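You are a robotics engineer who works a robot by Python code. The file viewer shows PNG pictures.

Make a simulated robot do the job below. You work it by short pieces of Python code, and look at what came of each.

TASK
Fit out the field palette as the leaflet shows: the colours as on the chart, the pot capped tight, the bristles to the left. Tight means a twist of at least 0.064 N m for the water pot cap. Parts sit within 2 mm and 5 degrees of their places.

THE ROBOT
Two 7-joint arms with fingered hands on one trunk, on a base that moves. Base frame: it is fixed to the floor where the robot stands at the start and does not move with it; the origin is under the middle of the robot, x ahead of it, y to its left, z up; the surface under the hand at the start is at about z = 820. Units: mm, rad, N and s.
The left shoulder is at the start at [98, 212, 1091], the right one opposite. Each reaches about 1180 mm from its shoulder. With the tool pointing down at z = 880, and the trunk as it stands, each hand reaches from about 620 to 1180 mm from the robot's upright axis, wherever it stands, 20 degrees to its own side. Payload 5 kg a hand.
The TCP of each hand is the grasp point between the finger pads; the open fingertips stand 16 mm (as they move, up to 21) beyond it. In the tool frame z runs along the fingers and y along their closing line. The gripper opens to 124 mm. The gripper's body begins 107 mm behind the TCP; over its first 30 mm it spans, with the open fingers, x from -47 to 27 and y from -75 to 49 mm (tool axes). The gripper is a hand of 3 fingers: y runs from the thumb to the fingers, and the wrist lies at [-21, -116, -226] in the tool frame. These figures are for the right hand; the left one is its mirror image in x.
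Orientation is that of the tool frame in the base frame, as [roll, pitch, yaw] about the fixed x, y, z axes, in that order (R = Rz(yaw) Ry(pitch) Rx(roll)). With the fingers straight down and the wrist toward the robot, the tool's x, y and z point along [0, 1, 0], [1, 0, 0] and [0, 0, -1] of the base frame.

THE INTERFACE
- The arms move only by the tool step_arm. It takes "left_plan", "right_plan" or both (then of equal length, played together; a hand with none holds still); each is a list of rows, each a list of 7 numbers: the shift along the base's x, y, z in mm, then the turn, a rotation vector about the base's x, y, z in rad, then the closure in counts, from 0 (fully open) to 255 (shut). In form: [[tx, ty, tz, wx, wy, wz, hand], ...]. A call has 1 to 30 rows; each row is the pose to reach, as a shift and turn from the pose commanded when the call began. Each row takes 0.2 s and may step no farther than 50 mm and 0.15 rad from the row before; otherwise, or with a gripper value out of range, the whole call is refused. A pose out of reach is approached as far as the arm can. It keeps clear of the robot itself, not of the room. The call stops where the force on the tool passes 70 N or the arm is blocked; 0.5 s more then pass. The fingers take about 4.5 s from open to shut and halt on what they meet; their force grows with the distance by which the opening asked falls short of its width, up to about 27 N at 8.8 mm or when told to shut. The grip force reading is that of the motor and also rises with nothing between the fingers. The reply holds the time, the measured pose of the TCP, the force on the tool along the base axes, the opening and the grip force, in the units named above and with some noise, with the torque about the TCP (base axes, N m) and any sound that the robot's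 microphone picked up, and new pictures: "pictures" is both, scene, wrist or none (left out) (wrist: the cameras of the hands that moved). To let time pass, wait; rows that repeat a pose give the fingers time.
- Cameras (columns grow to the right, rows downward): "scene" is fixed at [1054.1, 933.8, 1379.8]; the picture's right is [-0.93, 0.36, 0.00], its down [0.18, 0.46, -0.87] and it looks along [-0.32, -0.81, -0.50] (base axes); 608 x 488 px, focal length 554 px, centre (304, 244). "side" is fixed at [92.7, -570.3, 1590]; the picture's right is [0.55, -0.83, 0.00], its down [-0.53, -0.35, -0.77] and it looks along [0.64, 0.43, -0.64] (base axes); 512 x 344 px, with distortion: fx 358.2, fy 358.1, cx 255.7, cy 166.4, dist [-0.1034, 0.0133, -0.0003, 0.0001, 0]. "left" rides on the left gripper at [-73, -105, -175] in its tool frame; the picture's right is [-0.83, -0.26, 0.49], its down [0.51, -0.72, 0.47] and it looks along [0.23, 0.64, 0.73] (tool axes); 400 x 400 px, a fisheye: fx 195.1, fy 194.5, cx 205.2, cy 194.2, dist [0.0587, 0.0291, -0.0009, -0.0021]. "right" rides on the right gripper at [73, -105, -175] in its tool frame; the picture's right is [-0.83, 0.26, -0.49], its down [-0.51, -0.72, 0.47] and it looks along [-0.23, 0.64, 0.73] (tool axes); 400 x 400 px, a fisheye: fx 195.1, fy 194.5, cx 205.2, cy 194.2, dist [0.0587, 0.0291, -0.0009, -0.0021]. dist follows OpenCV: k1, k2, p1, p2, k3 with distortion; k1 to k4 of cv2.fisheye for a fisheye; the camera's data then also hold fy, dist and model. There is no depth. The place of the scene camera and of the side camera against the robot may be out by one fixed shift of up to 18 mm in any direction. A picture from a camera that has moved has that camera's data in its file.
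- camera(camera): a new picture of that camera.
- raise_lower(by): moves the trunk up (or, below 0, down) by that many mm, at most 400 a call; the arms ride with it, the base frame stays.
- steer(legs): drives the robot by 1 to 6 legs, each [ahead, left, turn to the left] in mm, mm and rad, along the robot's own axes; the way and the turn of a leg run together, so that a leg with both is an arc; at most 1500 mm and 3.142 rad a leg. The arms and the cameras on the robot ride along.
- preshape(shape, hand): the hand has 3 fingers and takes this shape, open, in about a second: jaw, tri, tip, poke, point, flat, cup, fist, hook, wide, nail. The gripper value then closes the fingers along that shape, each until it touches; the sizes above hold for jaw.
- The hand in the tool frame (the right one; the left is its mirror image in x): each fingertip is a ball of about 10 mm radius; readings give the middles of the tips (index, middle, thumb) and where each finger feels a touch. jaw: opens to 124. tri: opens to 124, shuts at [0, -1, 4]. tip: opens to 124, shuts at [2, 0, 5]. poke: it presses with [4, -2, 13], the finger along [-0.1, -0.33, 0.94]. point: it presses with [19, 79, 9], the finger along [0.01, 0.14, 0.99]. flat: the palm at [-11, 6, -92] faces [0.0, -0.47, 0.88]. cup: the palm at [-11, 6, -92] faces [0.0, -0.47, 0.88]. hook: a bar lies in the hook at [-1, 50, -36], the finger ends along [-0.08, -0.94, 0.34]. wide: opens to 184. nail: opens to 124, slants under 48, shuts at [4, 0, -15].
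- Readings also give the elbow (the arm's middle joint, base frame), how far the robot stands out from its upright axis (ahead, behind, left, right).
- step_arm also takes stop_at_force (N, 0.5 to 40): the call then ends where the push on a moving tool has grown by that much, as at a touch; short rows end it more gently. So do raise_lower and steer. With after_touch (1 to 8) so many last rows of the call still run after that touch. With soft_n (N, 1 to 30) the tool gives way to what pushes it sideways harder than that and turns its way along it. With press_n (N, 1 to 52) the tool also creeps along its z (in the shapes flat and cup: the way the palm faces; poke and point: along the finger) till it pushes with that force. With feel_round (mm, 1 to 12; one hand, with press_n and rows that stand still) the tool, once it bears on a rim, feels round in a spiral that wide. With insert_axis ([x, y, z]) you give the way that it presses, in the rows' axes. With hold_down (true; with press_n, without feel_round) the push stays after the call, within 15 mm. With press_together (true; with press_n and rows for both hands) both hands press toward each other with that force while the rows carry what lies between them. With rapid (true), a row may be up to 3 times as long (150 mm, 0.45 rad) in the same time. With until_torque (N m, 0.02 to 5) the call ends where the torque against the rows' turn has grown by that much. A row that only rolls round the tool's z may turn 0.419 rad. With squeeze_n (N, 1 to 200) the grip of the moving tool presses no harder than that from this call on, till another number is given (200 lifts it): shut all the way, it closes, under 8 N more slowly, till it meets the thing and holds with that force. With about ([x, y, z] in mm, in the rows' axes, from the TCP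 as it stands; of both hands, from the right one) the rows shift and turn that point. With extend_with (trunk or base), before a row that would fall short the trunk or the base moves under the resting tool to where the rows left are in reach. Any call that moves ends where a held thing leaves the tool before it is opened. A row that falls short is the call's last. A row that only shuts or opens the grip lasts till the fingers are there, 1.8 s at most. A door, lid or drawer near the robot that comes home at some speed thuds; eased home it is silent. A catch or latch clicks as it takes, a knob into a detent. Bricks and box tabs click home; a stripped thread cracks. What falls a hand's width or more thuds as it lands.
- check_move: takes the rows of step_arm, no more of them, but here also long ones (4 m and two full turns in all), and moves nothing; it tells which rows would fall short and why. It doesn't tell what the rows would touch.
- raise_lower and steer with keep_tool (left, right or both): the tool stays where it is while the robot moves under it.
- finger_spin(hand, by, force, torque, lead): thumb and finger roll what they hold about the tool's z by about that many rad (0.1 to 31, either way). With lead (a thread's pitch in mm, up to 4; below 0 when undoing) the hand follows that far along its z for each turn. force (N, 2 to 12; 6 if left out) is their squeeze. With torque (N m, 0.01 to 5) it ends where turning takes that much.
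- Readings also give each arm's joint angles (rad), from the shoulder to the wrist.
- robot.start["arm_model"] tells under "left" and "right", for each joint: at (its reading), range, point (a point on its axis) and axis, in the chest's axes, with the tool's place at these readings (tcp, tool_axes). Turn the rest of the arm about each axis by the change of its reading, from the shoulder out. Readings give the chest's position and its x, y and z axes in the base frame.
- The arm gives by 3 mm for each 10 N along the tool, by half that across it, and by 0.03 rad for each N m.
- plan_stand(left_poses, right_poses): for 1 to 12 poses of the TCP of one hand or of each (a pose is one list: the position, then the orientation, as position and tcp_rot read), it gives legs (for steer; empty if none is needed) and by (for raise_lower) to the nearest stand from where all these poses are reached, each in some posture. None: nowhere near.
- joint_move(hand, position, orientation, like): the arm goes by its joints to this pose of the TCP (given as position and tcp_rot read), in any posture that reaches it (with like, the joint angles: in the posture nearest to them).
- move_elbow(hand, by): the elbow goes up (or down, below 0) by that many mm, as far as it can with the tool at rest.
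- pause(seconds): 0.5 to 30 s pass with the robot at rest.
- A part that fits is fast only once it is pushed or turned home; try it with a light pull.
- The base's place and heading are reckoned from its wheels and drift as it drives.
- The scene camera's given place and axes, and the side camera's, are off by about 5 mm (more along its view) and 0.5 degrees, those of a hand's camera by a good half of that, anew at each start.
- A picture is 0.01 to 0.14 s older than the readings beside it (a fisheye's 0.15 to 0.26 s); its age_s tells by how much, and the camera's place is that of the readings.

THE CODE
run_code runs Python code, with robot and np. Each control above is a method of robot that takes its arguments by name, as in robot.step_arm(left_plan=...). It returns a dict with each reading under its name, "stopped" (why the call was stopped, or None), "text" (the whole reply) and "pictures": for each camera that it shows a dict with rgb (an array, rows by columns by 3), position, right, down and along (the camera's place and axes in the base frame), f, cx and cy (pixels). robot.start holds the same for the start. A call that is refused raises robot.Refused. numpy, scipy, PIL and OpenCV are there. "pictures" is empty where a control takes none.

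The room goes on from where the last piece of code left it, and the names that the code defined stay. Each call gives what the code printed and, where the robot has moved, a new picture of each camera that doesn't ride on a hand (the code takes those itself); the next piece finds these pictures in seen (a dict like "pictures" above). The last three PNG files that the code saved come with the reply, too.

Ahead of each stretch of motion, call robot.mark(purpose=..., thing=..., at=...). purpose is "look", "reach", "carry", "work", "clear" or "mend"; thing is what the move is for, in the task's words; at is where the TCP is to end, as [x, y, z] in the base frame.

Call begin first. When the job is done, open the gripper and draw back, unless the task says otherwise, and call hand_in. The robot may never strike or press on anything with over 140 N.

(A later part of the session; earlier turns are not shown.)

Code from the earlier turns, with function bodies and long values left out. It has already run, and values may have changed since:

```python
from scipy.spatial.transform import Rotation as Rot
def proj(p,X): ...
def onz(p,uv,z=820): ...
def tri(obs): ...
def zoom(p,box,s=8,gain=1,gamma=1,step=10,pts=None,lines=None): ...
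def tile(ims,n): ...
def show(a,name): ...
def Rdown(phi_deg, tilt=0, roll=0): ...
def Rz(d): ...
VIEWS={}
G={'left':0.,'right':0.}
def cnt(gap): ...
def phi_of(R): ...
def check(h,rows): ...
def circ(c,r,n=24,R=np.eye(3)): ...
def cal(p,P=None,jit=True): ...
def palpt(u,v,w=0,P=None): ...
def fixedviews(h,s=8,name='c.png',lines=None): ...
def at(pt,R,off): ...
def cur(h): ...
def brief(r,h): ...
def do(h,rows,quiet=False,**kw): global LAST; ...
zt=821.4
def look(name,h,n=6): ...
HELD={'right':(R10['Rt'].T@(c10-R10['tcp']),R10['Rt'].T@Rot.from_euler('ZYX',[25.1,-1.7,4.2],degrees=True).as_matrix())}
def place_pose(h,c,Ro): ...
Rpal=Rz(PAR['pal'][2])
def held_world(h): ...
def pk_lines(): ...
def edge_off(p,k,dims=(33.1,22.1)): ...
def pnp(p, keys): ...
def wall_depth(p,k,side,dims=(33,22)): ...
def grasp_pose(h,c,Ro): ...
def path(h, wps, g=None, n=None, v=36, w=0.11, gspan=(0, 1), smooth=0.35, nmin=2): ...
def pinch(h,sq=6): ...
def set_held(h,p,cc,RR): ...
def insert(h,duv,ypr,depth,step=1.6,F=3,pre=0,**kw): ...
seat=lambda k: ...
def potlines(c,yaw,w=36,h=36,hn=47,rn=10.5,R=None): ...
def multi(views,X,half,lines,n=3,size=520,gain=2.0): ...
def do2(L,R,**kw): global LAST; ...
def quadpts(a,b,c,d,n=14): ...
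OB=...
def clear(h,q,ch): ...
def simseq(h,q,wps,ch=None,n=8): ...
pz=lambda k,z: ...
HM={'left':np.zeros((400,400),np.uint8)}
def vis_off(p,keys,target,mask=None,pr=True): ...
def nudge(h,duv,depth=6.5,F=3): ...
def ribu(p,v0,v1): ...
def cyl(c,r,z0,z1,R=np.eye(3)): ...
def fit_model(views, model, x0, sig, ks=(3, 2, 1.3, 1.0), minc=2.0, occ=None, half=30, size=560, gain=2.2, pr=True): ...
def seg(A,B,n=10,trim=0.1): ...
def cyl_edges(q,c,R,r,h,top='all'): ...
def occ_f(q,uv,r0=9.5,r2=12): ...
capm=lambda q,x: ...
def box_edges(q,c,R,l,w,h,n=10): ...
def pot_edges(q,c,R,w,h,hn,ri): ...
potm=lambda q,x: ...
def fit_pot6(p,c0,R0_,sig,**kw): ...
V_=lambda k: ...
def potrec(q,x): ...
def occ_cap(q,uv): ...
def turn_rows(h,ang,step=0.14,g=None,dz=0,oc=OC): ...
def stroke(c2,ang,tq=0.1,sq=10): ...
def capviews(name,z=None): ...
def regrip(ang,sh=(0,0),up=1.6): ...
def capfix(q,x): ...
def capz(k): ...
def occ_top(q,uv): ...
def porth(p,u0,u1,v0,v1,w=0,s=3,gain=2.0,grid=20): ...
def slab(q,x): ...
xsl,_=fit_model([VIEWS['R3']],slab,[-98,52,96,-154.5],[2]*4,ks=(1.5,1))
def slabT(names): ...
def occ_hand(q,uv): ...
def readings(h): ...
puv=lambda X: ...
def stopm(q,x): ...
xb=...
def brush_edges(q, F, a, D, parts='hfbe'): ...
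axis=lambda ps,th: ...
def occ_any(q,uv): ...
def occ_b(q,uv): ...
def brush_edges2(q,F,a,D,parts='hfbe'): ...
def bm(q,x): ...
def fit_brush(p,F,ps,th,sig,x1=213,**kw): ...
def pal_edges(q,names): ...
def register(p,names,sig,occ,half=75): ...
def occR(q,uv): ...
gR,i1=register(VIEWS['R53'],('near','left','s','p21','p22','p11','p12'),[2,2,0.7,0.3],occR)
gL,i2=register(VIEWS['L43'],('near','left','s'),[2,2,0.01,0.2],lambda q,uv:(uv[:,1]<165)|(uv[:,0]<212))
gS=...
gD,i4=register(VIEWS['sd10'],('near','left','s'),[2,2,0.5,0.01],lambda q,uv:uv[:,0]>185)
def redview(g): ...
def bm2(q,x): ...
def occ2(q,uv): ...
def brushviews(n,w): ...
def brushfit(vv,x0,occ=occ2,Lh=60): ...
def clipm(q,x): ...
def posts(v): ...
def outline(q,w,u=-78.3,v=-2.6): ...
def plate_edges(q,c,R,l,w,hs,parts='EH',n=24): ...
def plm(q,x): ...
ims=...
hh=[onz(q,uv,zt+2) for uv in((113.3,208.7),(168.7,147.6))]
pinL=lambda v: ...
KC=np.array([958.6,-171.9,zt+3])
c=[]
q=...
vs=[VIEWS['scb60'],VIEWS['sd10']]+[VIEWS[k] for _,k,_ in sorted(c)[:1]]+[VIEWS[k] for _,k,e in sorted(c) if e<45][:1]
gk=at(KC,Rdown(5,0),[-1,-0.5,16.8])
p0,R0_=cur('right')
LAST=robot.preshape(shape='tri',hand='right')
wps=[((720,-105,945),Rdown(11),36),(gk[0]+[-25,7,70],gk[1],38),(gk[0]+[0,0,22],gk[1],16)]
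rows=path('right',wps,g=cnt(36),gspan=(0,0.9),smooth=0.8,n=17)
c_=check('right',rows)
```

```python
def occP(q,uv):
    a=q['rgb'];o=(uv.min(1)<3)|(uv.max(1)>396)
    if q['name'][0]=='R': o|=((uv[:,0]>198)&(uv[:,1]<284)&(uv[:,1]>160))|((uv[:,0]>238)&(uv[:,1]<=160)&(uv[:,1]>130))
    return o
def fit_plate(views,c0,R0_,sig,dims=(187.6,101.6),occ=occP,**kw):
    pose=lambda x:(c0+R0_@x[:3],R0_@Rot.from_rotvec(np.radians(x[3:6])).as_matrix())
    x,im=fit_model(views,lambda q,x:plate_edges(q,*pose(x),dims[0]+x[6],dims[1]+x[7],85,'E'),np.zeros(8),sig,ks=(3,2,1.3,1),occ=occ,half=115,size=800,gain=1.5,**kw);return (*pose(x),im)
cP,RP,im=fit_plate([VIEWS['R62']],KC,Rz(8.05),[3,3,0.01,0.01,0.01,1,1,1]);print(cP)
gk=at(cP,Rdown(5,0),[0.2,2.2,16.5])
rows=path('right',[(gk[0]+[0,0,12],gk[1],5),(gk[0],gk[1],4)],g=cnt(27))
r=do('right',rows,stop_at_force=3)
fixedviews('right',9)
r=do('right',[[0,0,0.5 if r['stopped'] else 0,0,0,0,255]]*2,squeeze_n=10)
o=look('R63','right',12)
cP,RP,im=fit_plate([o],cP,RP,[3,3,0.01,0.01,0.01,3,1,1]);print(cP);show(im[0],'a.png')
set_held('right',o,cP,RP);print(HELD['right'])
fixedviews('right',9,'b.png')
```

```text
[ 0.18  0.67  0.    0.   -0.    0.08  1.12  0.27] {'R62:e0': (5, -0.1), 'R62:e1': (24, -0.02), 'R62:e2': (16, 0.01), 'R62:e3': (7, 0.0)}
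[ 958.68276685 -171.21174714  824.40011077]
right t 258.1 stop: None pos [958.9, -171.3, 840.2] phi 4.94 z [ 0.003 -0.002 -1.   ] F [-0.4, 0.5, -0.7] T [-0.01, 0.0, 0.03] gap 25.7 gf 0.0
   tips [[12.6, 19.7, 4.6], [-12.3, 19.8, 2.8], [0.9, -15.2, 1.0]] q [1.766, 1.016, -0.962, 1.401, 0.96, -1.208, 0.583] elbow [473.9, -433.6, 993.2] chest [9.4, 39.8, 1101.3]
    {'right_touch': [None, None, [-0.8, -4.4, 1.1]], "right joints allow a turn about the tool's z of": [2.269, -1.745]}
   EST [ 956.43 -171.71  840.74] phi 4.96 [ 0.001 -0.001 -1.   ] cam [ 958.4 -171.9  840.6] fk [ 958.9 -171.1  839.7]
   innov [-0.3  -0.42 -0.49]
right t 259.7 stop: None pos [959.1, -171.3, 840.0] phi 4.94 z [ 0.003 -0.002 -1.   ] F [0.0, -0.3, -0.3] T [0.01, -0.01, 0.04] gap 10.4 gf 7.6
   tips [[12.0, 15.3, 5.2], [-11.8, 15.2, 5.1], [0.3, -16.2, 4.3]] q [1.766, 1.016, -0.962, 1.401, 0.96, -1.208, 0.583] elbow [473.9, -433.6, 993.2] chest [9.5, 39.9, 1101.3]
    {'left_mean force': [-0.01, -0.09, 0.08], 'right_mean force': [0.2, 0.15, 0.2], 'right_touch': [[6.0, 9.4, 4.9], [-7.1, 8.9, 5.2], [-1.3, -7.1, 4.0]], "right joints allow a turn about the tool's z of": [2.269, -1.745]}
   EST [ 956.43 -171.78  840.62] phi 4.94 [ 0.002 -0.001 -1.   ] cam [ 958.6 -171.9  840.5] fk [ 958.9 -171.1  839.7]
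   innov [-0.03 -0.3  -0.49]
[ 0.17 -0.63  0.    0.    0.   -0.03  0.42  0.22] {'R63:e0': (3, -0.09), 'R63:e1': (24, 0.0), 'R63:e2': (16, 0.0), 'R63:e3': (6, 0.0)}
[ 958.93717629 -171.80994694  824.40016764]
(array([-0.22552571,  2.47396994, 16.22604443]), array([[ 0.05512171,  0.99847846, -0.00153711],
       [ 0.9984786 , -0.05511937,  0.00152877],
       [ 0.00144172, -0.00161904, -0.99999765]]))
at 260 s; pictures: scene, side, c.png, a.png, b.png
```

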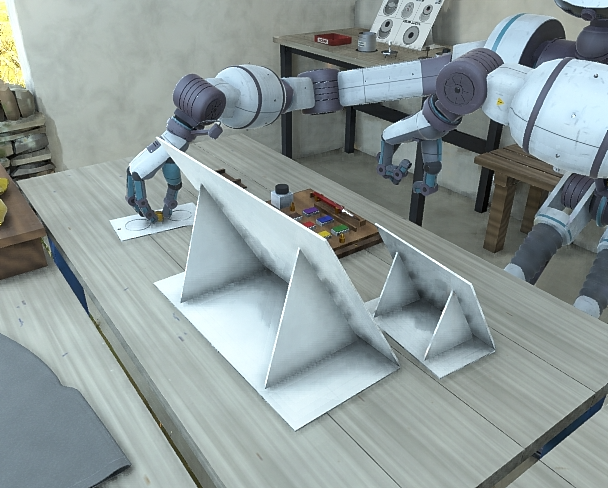

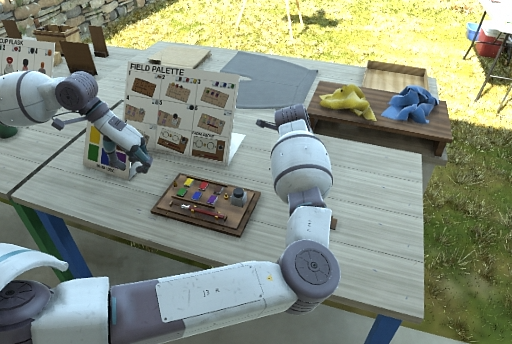

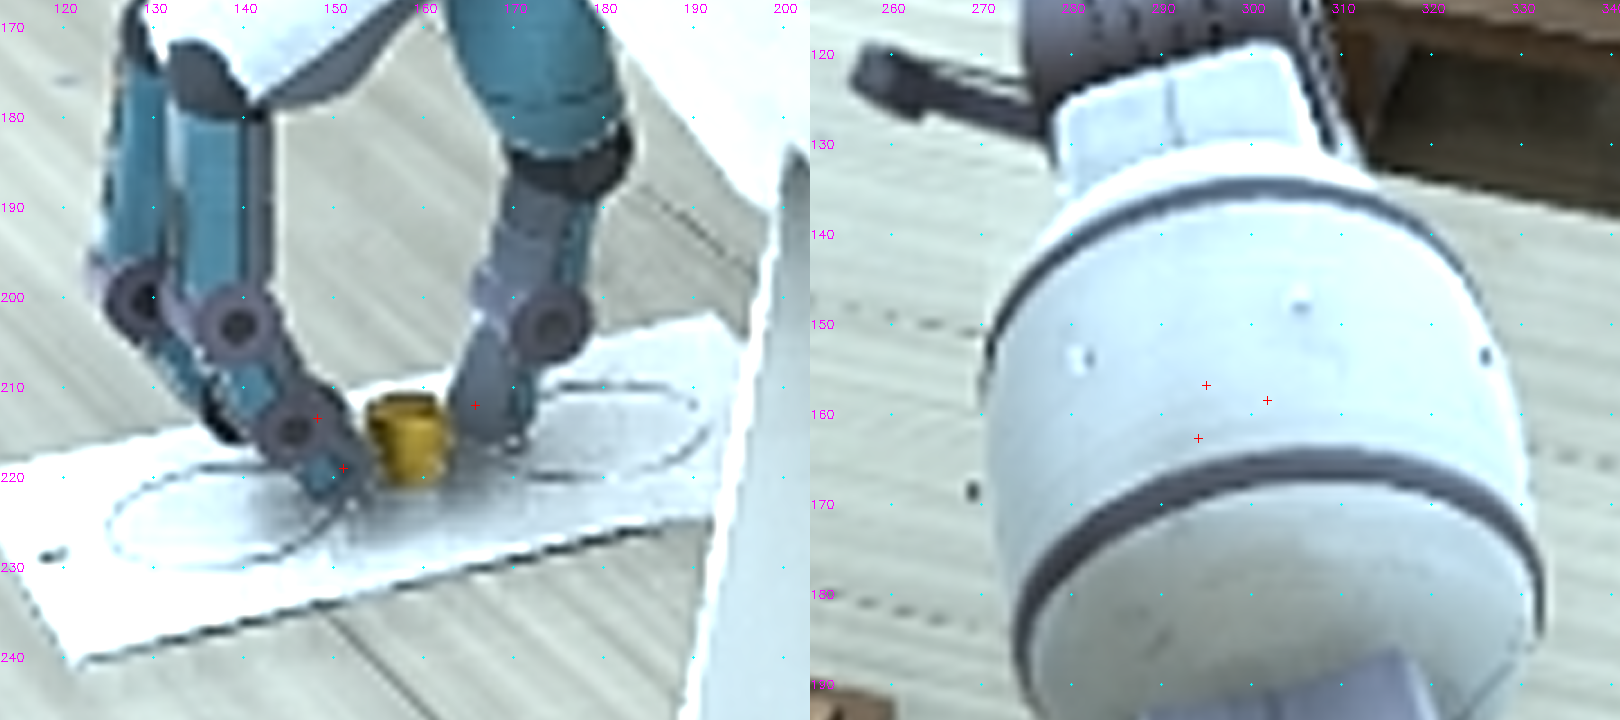

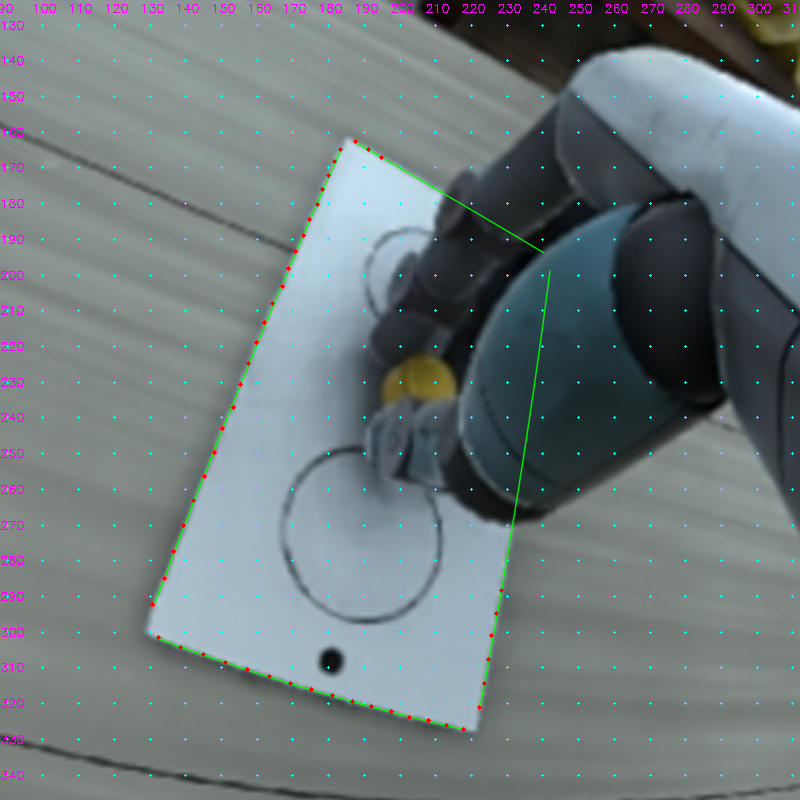

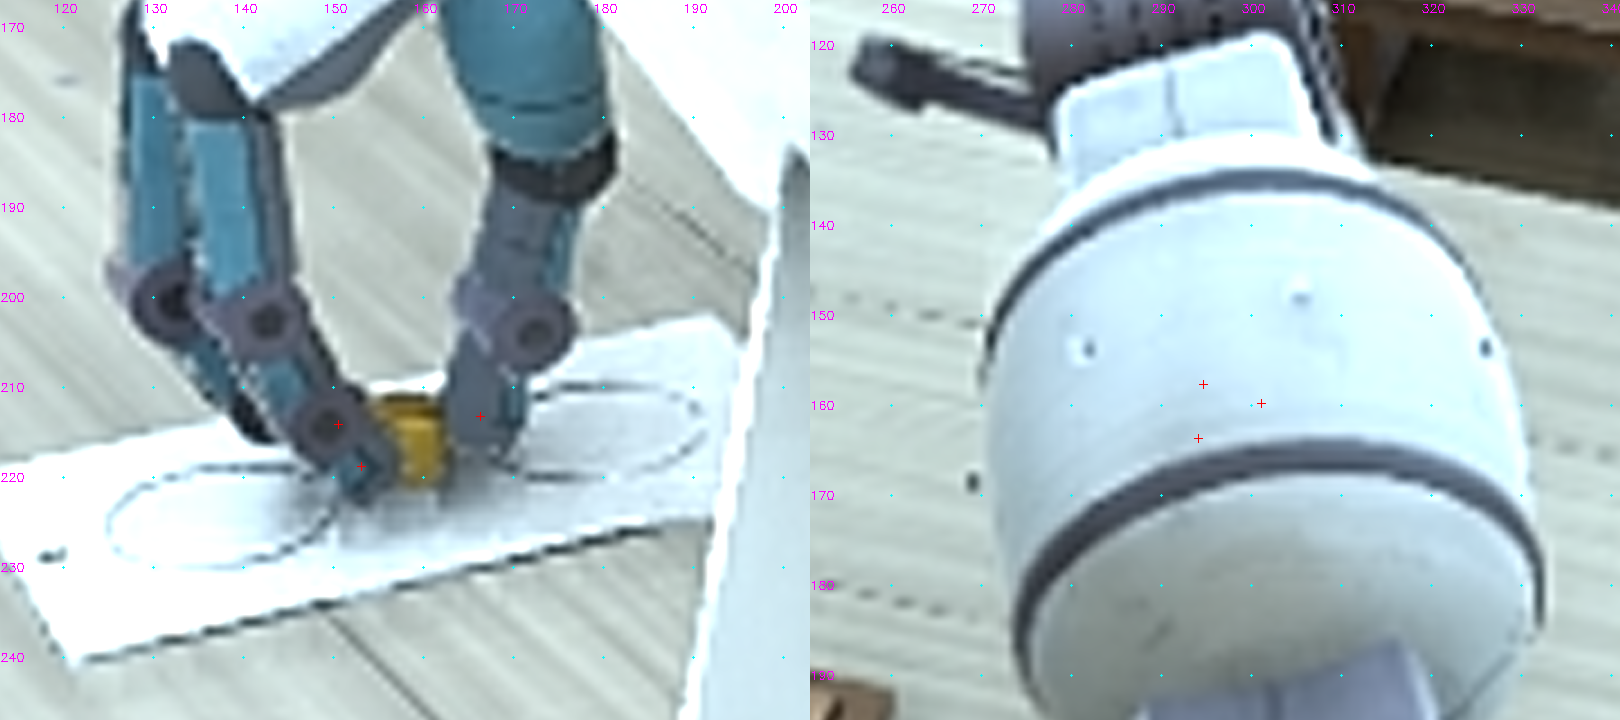

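```python
Rpl=Rpal@Rz(90)
tg=place_pose('right',palpt(0,0,29),Rpl);print(tg[0],phi_of(tg[1]))
robot.mark(purpose='carry',thing='mixing plate',at=[float(v) for v in tg[0]-[0,0,16]])
p0,R0_=cur('right')
rows=path('right',[(p0+[0,0,10],R0_,6),(p0+[-22,7,55],Rz(4)@R0_,16)],smooth=0.7)
r=do('right',rows)
o=look('R64','right',12);s_=look('tmp','scene',8);c,R=held_world('right')
c2,R2,im=fit_plate([o,s_],c,R,[3,3,2,3,3,3,0.5,0.5],dims=(188.2,101.8),occ=lambda q,uv:occP(q,uv) if q['name'][0]=='R' else (uv[:,0]>183)|(uv[:,1]<proj(q,c)[1]+3))
print(Rot.from_matrix(R2).as_euler('ZYX',degrees=True));show(np.hstack(im),'a.png')
wps=[((840,-135,925),Rdown(48),30),(tg[0]+[22,-12,40],Rdown(phi_of(tg[1])-2),28),(tg[0]+[0,0,24],tg[1],16),(tg[0],tg[1],10)]
simseq('right',np.array(LAST['right_joint angles']),[(str(i),w[:2]) for i,w in enumerate(wps)])
rows=path('right',wps,smooth=0.7,w=0.1);print(len(rows),check('right',rows))
t0,R0_=cur('right');cap=np.array([694,-122.3,884.5]);U,Vv=np.meshgrid(np.linspace(-94,94,30),np.linspace(-51,51,18));PP=np.c_[U.ravel(),Vv.ravel(),np.full(U.size,-3)]
for x in rows:
    Rr=Rot.from_rotvec(x[3:6]).as_matrix()@R0_;P=t0+x[:3]+Rr@HELD['right'][0]+PP@(Rr@HELD['right'][1]).T
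    dxy=np.linalg.norm(P[:,:2]-cap[:2],axis=1).min()
    print((t0+x[:3]).round(0),'pot xy',round(dxy),'dz',round(P[:,2].min()-884.5),'leaf',round(min(np.linalg.norm(OB['leaf']-p_,axis=1).min() for p_ in P[::7])))
```

```text
[664.01643352  -3.97339499 885.01821826] 101.33554174207944
right t 261.3 stop: None pos [937.5, -163.9, 895.0] phi 9.06 z [-0.    -0.001 -1.   ] F [-0.2, 0.6, -1.5] T [-0.02, 0.0, 0.01] gap 11.0 gf 9.8
   tips [[11.1, 14.1, 5.0], [-13.6, 14.8, 5.0], [1.0, -14.4, 2.9]] q [1.819, 1.045, -0.944, 1.466, 1.028, -1.274, 0.524] elbow [469.7, -444.2, 1011.7] chest [9.1, 40.3, 1101.2]
    {'right_touch': [[6.8, 8.9, 5.1], [-8.1, 8.4, 5.8], [-0.8, -7.2, 3.2]], "right joints allow a turn about the tool's z of": [2.443, -1.92]}
   EST [ 934.51 -164.65  895.53] phi 9.02 [ 0.001 -0.001 -1.   ] cam [ 937.  -163.7  895.5] fk [ 937.9 -162.5  894.2]
   innov [ 0.41  0.56 -0.38]
[ 0.62 -0.02 -1.07 -0.79  0.59 -0.98  0.92  0.33] {'R64:e0': (3, -0.1), 'R64:e1': (24, 0.01), 'R64:e2': (16, 0.0), 'R64:e3': (6, -0.01), 'tmp:e0': (15, 0.0), 'tmp:e1': (14, -0.05)}
[11.19407394  0.65414817 -0.78254464]
0 [ 1.77  1.16 -0.86  1.61  1.49 -1.24 -0.12] 0.0 [ 436. -485. 1020.] {'chart': (382, 'cam'), 'leaf': (119, 'pip'), 'table': (126, 'elbow')} (16, 106)
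1 [ 1.75  1.05 -0.84  1.79  1.85 -1.45 -0.71] 0.0 [ 463. -449.  997.] {'chart': (202, 'pip'), 'leaf': (98, 'pip'), 'table': (111, 'elbow')} (71, 80)
2 [ 1.72  1.06 -0.84  1.85  1.84 -1.42 -0.7 ] 0.0 [ 460. -452.  991.] {'chart': (190, 'pip'), 'leaf': (172, 'pip'), 'table': (105, 'elbow')} (69, 81)
3 [ 1.68  1.06 -0.85  1.85  1.83 -1.39 -0.72] 0.0 [ 455. -455.  983.] {'chart': (190, 'pip'), 'leaf': (169, 'pip'), 'table': (97, 'elbow')} (69, 82)
22 every row is in reach
[ 928. -163.  898.] pot xy 133 dz -6 leaf 156
[ 915. -158.  902.] pot xy 119 dz -2 leaf 148
[ 901. -154.  906.] pot xy 106 dz 2 leaf 136
[ 888. -150.  910.] pot xy 95 dz 6 leaf 120
[ 875. -146.  914.] pot xy 86 dz 10 leaf 100
[ 862. -142.  918.] pot xy 79 dz 14 leaf 81
[ 848. -137.  922.] pot xy 73 dz 18 leaf 67
[ 834. -129.  924.] pot xy 65 dz 20 leaf 56
[ 818. -118.  925.] pot xy 53 dz 21 leaf 56
[ 801. -105.  925.] pot xy 38 dz 21 leaf 54
[785. -92. 925.] pot xy 24 dz 21 leaf 49
[768. -80. 925.] pot xy 10 dz 21 leaf 45
[752. -67. 925.] pot xy 3 dz 21 leaf 48
[736. -54. 925.] pot xy 2 dz 21 leaf 63
[719. -42. 925.] pot xy 1 dz 21 leaf 79
[703. -29. 925.] pot xy 1 dz 21 leaf 96
[688. -18. 923.] pot xy 12 dz 19 leaf 112
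[676. -10. 917.] pot xy 22 dz 13 leaf 120
[667.  -6. 908.] pot xy 28 dz 5 leaf 123
[664.  -4. 899.] pot xy 30 dz -4 leaf 121
[664.  -4. 890.] pot xy 31 dz -14 leaf 117
[664.  -4. 885.] pot xy 31 dz -19 leaf 115
at 261 s; pictures: scene, side, a.png
```

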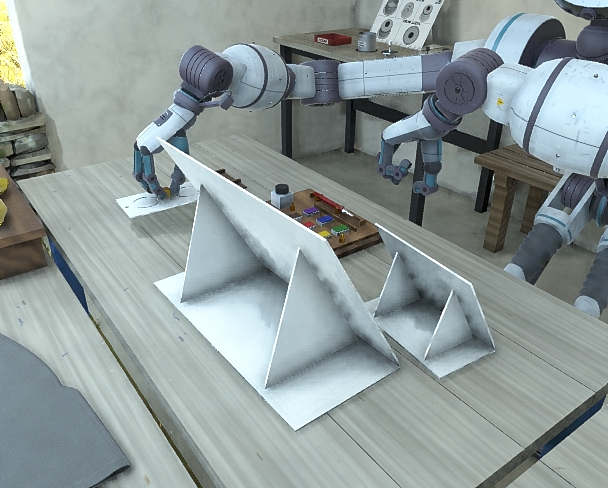

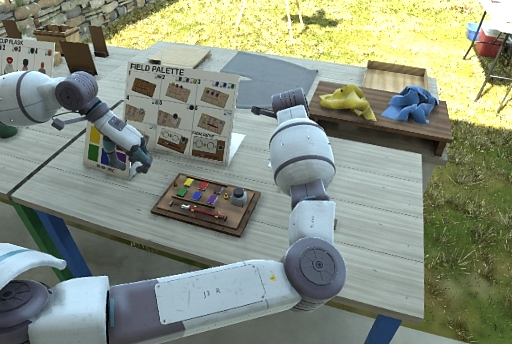

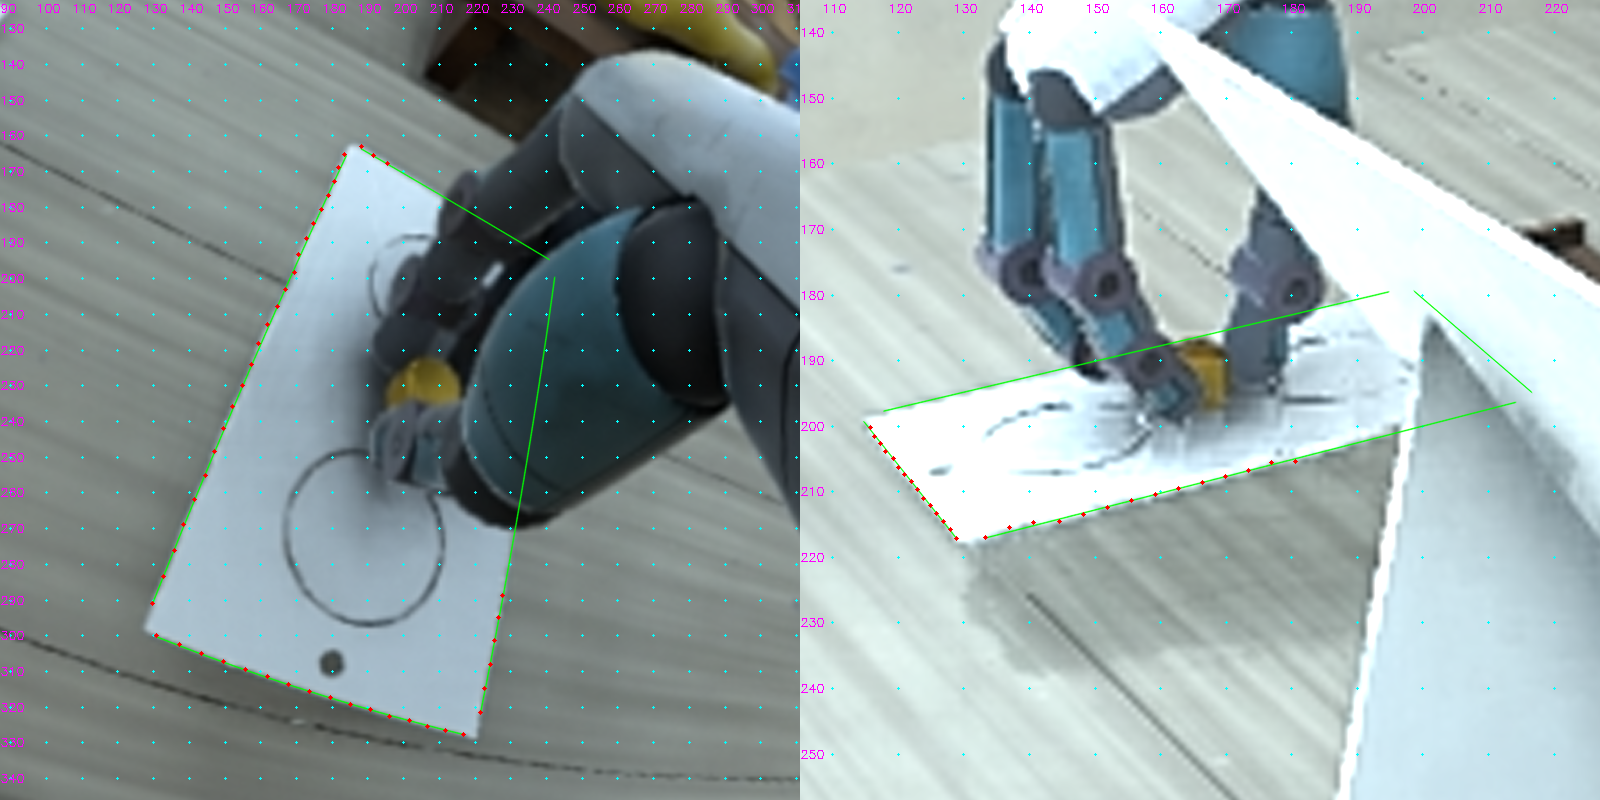

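```python
set_held('right',VIEWS['R64'],(c2+c)/2,Rz(11.2))
tg=place_pose('right',palpt(0,0,29),Rpl)
wps=[((840,-135,926),Rdown(48),30),(tg[0]+[22,-12,40],Rdown(phi_of(tg[1])-2),28),(tg[0]+[0,0,24],tg[1],16),(tg[0],tg[1],10)]
rows=path('right',wps,smooth=0.7,w=0.1);c_=check('right',rows);print(len(rows),c_)
if 'every' in c_:
    r=do('right',rows)
    o=look('R65','right',12);l=look('L44','left',12);s_=look('sc11','scene',10);d_=look('sd11','side',10);c,R=held_world('right');print(puv(c))
    L=[v[0] for v in plate_edges(None,c,R,188.5,101.9,85).values()]
    show(multi([o,l,s_,d_],c,115,L,n=2,size=850,gain=1.7),'a.png')
```

```text
22 every row is in reach
right t 266.0 stop: None pos [666.6, -2.8, 884.5] phi 101.89 z [-0.006  0.002 -1.   ] F [-0.7, 0.9, -0.3] T [0.03, 0.0, -0.02] gap 11.2 gf 9.8
   tips [[11.1, 14.1, 5.0], [-13.6, 14.8, 5.0], [-0.6, -16.2, 3.1]] q [1.688, 1.054, -0.862, 1.831, 1.838, -1.398, -0.74] elbow [459.3, -454.2, 983.7] chest [9.3, 40.3, 1100.7]
    {'right_touch': [[7.2, 9.6, 4.1], [-8.3, 8.7, 4.7], [-0.7, -6.7, 3.0]], "right joints allow a turn about the tool's z of": [3.316, -2.443]}
   EST [664.21  -4.03 885.36] phi 101.89 [-0.006  0.002 -1.   ] cam [667.   -3.4 885.4] fk [667.   -2.7 884. ]
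   innov [ 0.25  0.71 -0.63]
[ 0.   0.2 28.8]
at 266 s; pictures: scene, side, a.png
```

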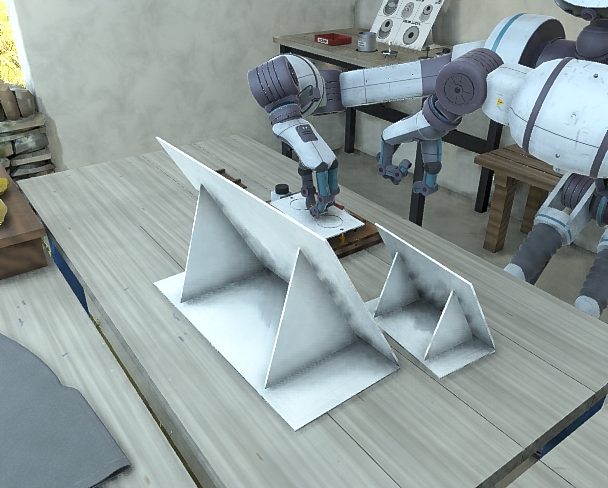

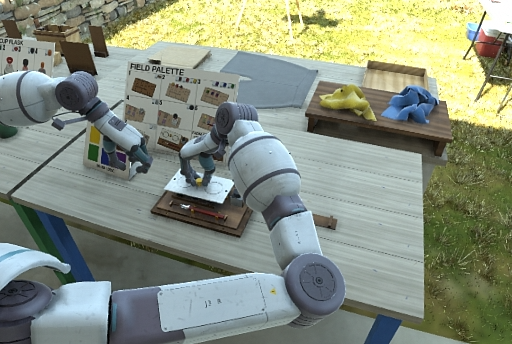

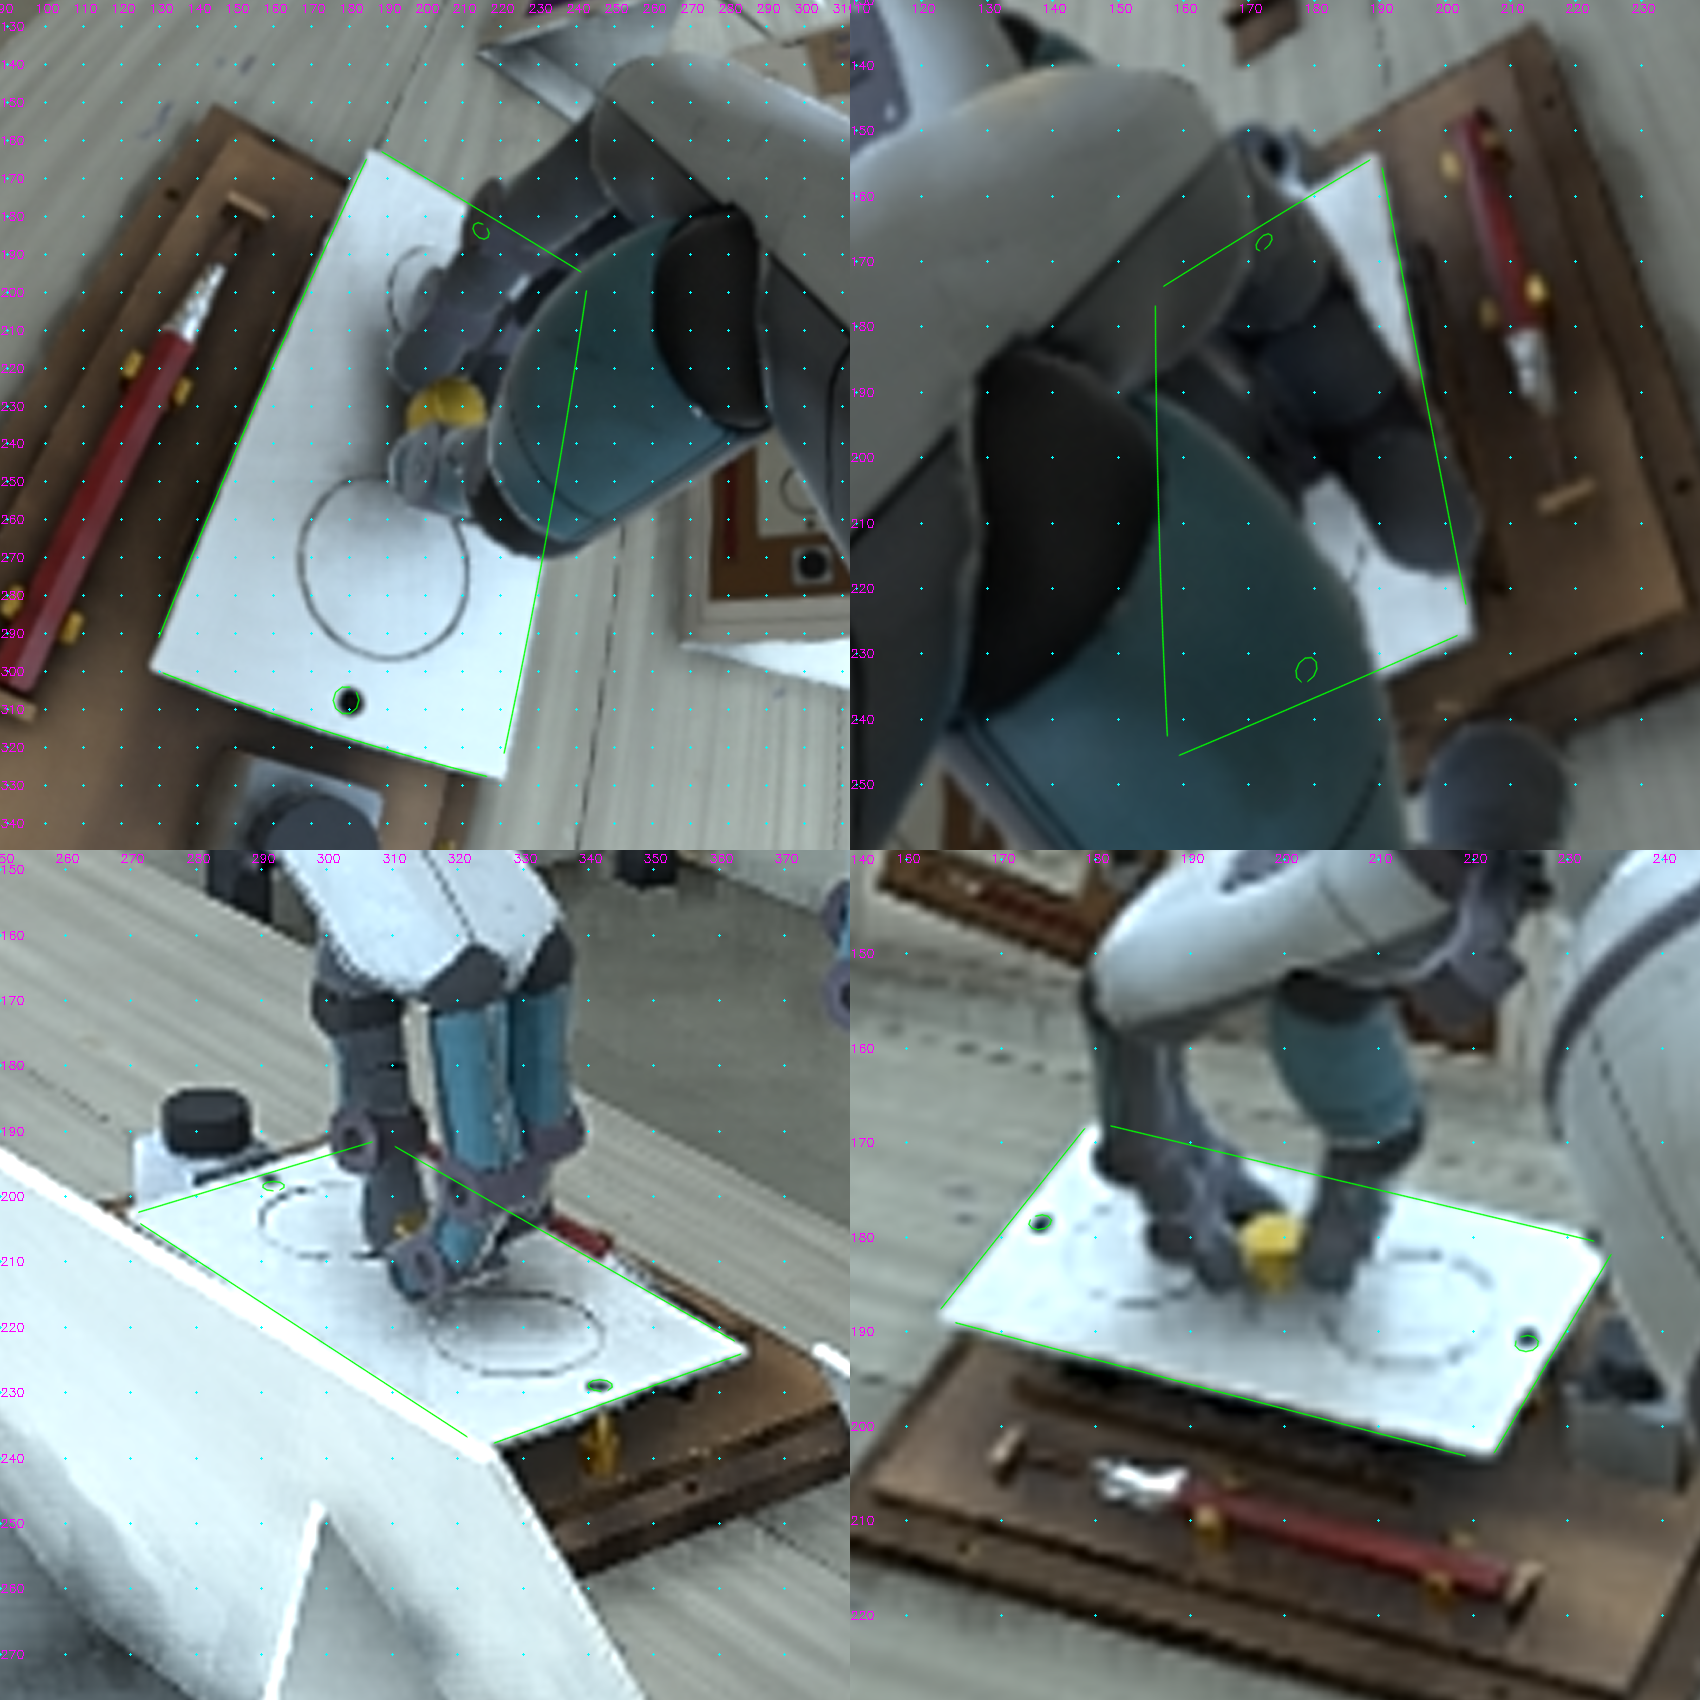

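```python
def reg2(p,sig,occ):
    c=palpt(-60,-20)
    def m(q,x):
        E=pal_edges(q,('near','left','s'));E['far']=(seg(palpt(52,-112),palpt(52,-150),6),0);E['right']=slab(q,xsl)['right']
        E.update({'r'+n:v for n,v in box_edges(q,palpt(xb[0],xb[1]),Rpal,15.8,4,12,6).items() if n in('t1','t3')})
        return {n:((X-c)@Rz(x[3]).T+c+Rpal@x[:3],0) for n,(X,_) in E.items()}
    x,im=fit_model([p],m,np.zeros(4),sig,ks=(1.5,1,0.8),occ=occ,half=140,size=800)
    q=cal(p);R=Rz(-x[3]);g=dict(p);g['name']=p['name']+'g';g.pop('Rc',None);g['hand']='none';g['position']=R@(q['position']-c-Rpal@x[:3])+c
    for k in('right','down','along'): g[k]=R@q[k]
    return g,im[0]
g65,i0=reg2(VIEWS['R65'],[2,2,0.7,0.3],lambda q,uv:(uv.max(1)>396)|((uv[:,0]>176)&(uv[:,1]<325)))
ss=dict(gS,rgb=VIEWS['sc11']['rgb']);ds=dict(gD,rgb=VIEWS['sd11']['rgb']);ls=dict(gL,rgb=VIEWS['L44']['rgb'])
def occ3(q,uv):
    n=q['name'][:2]
    if n[0]=='R': return occP(q,uv)
    if n=='sc': return (uv[:,1]<205)|((uv[:,0]<324))|((uv[:,0]<336)&(uv[:,1]<220))
    if n=='sd': return (uv[:,1]<179)&(uv[:,0]>178)&(uv[:,0]<213)|(uv[:,0]>232)
    return ~(((uv[:,0]>181)&(uv[:,1]<186))|((uv[:,0]>191)&(uv[:,1]>220)))
c,R=held_world('right')
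for vs in([g65],[g65,ss,ds,ls]):
    c2,R2,im=fit_plate(vs,c,R,[3,3,1,2,2,3,0.3,0.3],dims=(188.8,102.0),occ=occ3)
    print(puv(c2),Rot.from_matrix(Rpal.T@R2@Rz(-90)).as_euler('ZYX',degrees=True).round(2),[puv(c2+R2@[s*85,0,0]) for s in(1,-1)])
show(tile(im,2),'a.png')
def blob(q,uv,r=4):
    x0,y0=int(round(uv[0])),int(round(uv[1]));a=q['rgb'][y0-r:y0+r+1,x0-r:x0+r+1].mean(2);w=np.clip(np.median(a[[0,-1]])-a-12,0,None);Y,X=np.mgrid[-r:r+1,-r:r+1];w*=(X**2+Y**2<=r*r);return np.array([x0+(w*X).sum()/w.sum(),y0+(w*Y).sum()/w.sum()])
X,e=tri([(cal(g65),blob(g65,(179.8,308),5)),(cal(ds),blob(ds,(225.6,190.6),2))]);print('right hole',puv(X),e)
X,e=tri([(cal(ss),blob(ss,(341.5,229),2)),(cal(ds),blob(ds,(174.2,178.4),2))]);print('left hole',puv(X),e)
show(np.hstack([i0,zoom(cal(ss),(325,218,360,253),800/35,1.1,step=5,lines=pinL(85))]),'b.png')
```

```text
[-1.24  0.67 -0.7  -0.11] {'R65:near': (40, -0.01), 'R65:left': (8, -0.01), 'R65:sv0': (3, 0.01), 'R65:st1': (6, -0.19), 'R65:st3': (6, -0.21), 'R65:sv3': (4, -0.13), 'R65:far': (6, 0.08), 'R65:right': (24, 0.16), 'R65:rt1': (6, 0.44), 'R65:rt3': (2, -0.64)}
[-0.7  -1.1   0.94 -0.06  0.84  0.46  0.04  0.08] {'R65g:e0': (3, -0.03), 'R65g:e1': (24, 0.01), 'R65g:e2': (16, -0.0), 'R65g:e3': (6, -0.03)}
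[ 1.1 -0.5 29.7] [ 0.04  0.32 -0.66] [array([ 1.1, 84.5, 28.8]), array([  1.2, -85.5,  30.7])]
[-0.68 -1.22  0.25  0.04  0.67  0.52  0.01  0.44] {'R65g:e0': (3, -0.2), 'R65g:e1': (24, 0.15), 'R65g:e2': (16, 0.0), 'R65g:e3': (6, -0.25), 'sc10g:e0': (15, -0.0), 'sc10g:e1': (10, -0.4), 'sd10g:e0': (15, 0.2), 'sd10g:e1': (24, -0.2), 'sd10g:e2': (12, -0.0), 'sd10g:e3': (8, 0.15), 'L43g:e0': (4, -0.35), 'L43g:e1': (13, -0.4), 'L43g:e2': (3, -0.59)}
[ 1.3 -0.4 29. ] [ 0.1   0.42 -0.49] [array([ 1.1, 84.6, 28.3]), array([  1.4, -85.4,  29.8])]
right hole [  2.3 -85.1  28.5] [array([-0.1, -0.3]), array([ 0.1, -0. ])]
left hole [ 0.9 83.7 28.4] [array([0.1, 0. ]), array([ 0.1, -0. ])]
at 266 s; pictures: a.png, b.png
```

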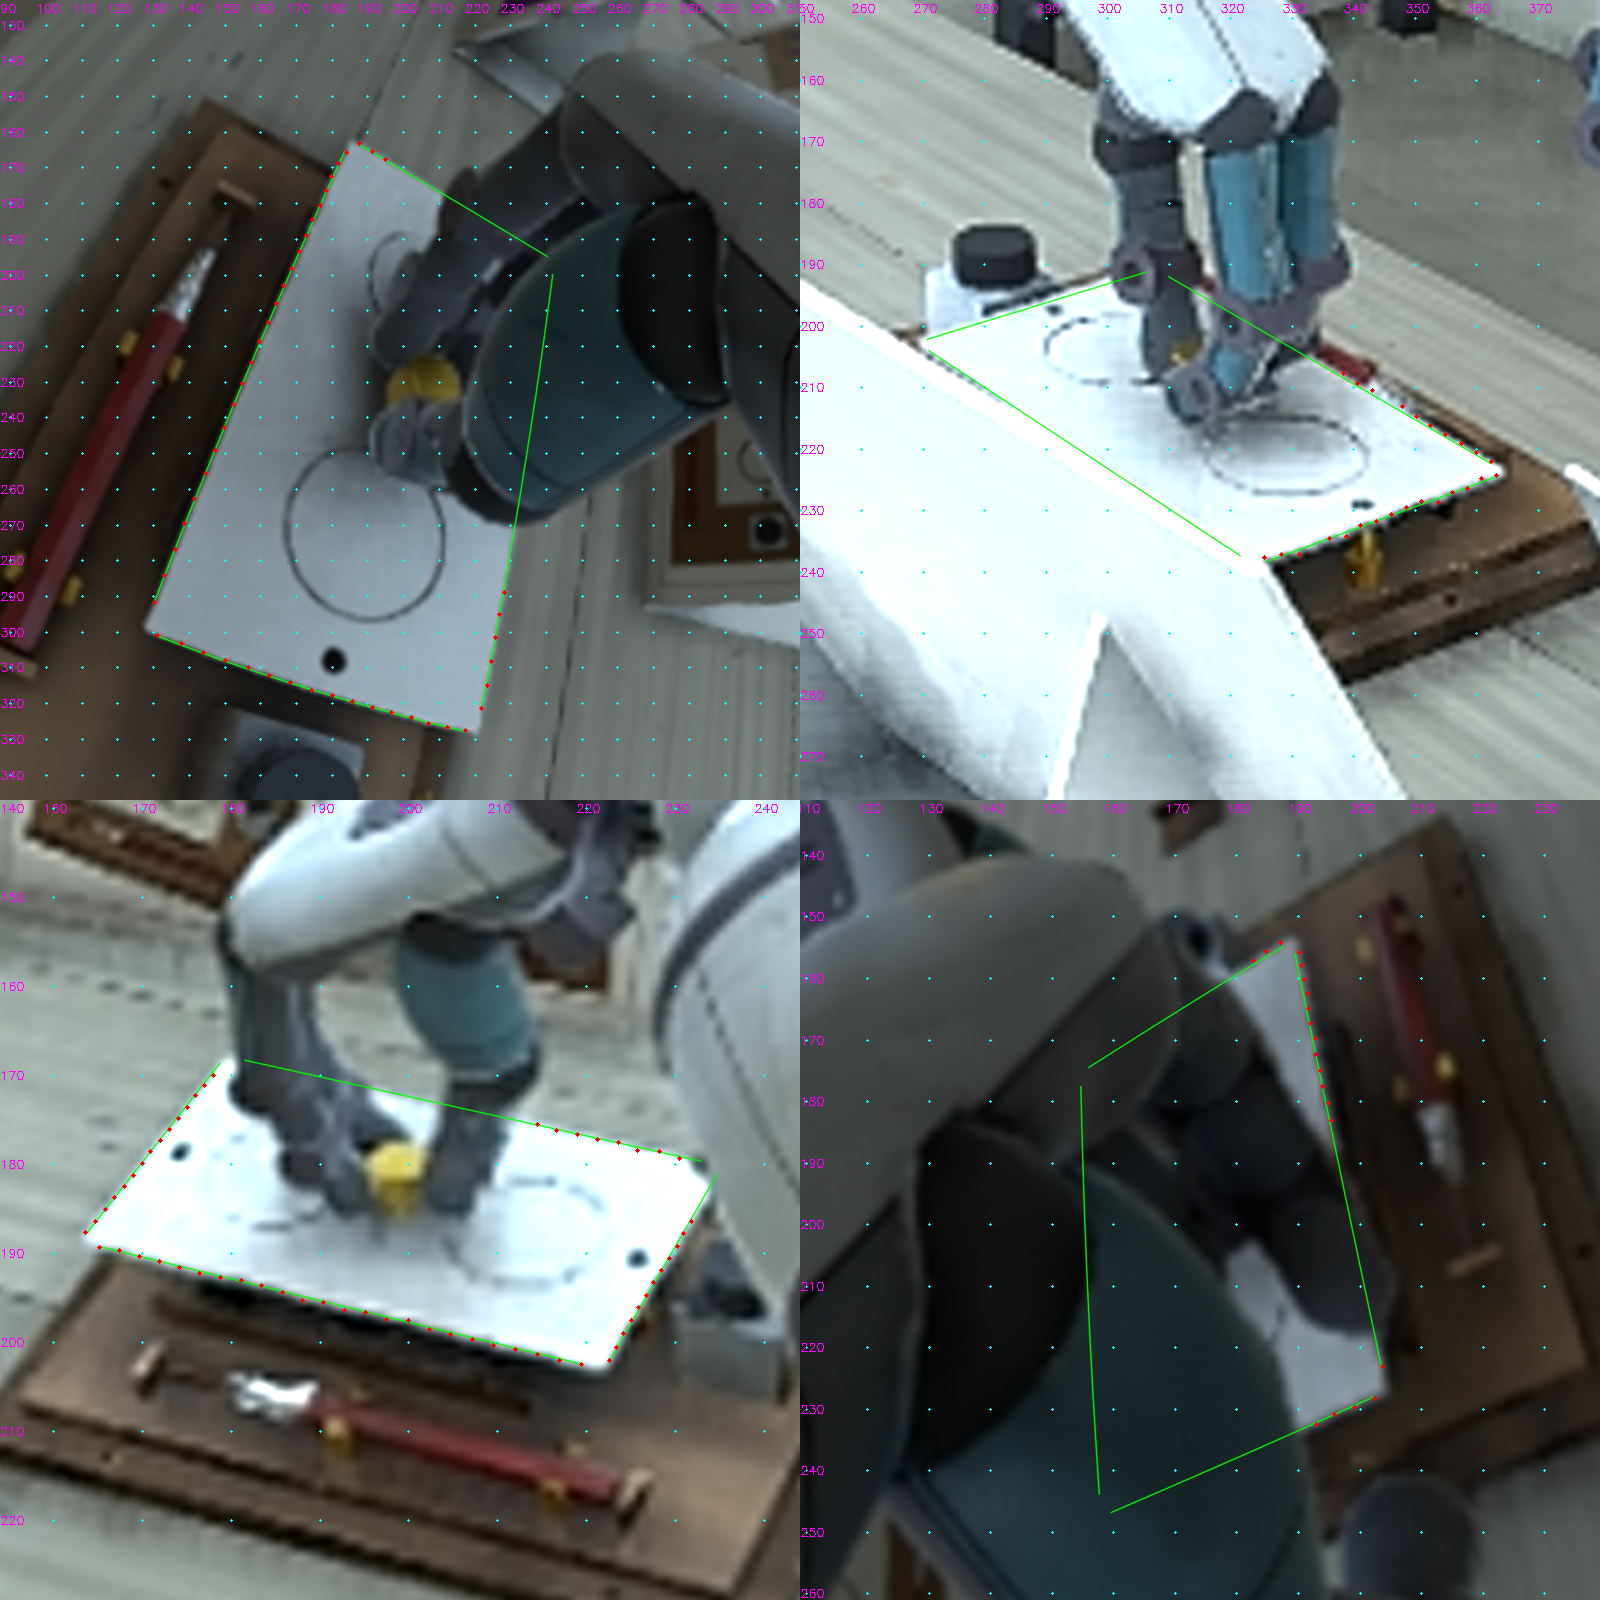

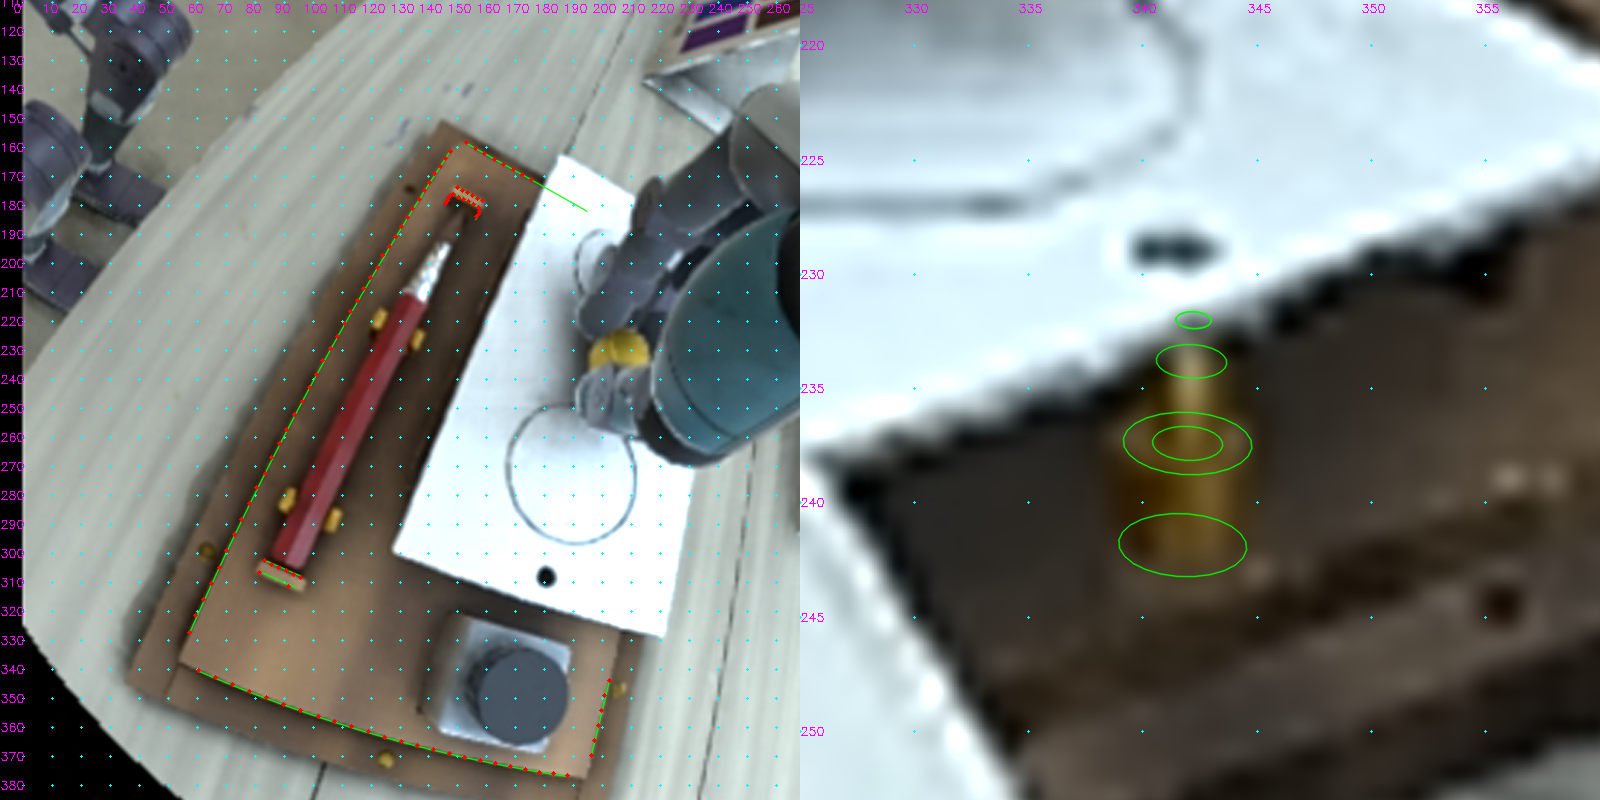

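```python
import inspect
print(cur('right'), G)
```

```text
(array([664.20871304,  -4.02919922, 885.35868803]), array([[-0.97852843, -0.2060254 , -0.00597095],
       [-0.20604031,  0.97854148,  0.00199219],
       [ 0.00543238,  0.00317967, -0.99998019]])) {'left': 189.19354838709677, 'right': 255.0}
at 266 s; pictures: none, as the robot has not moved
```

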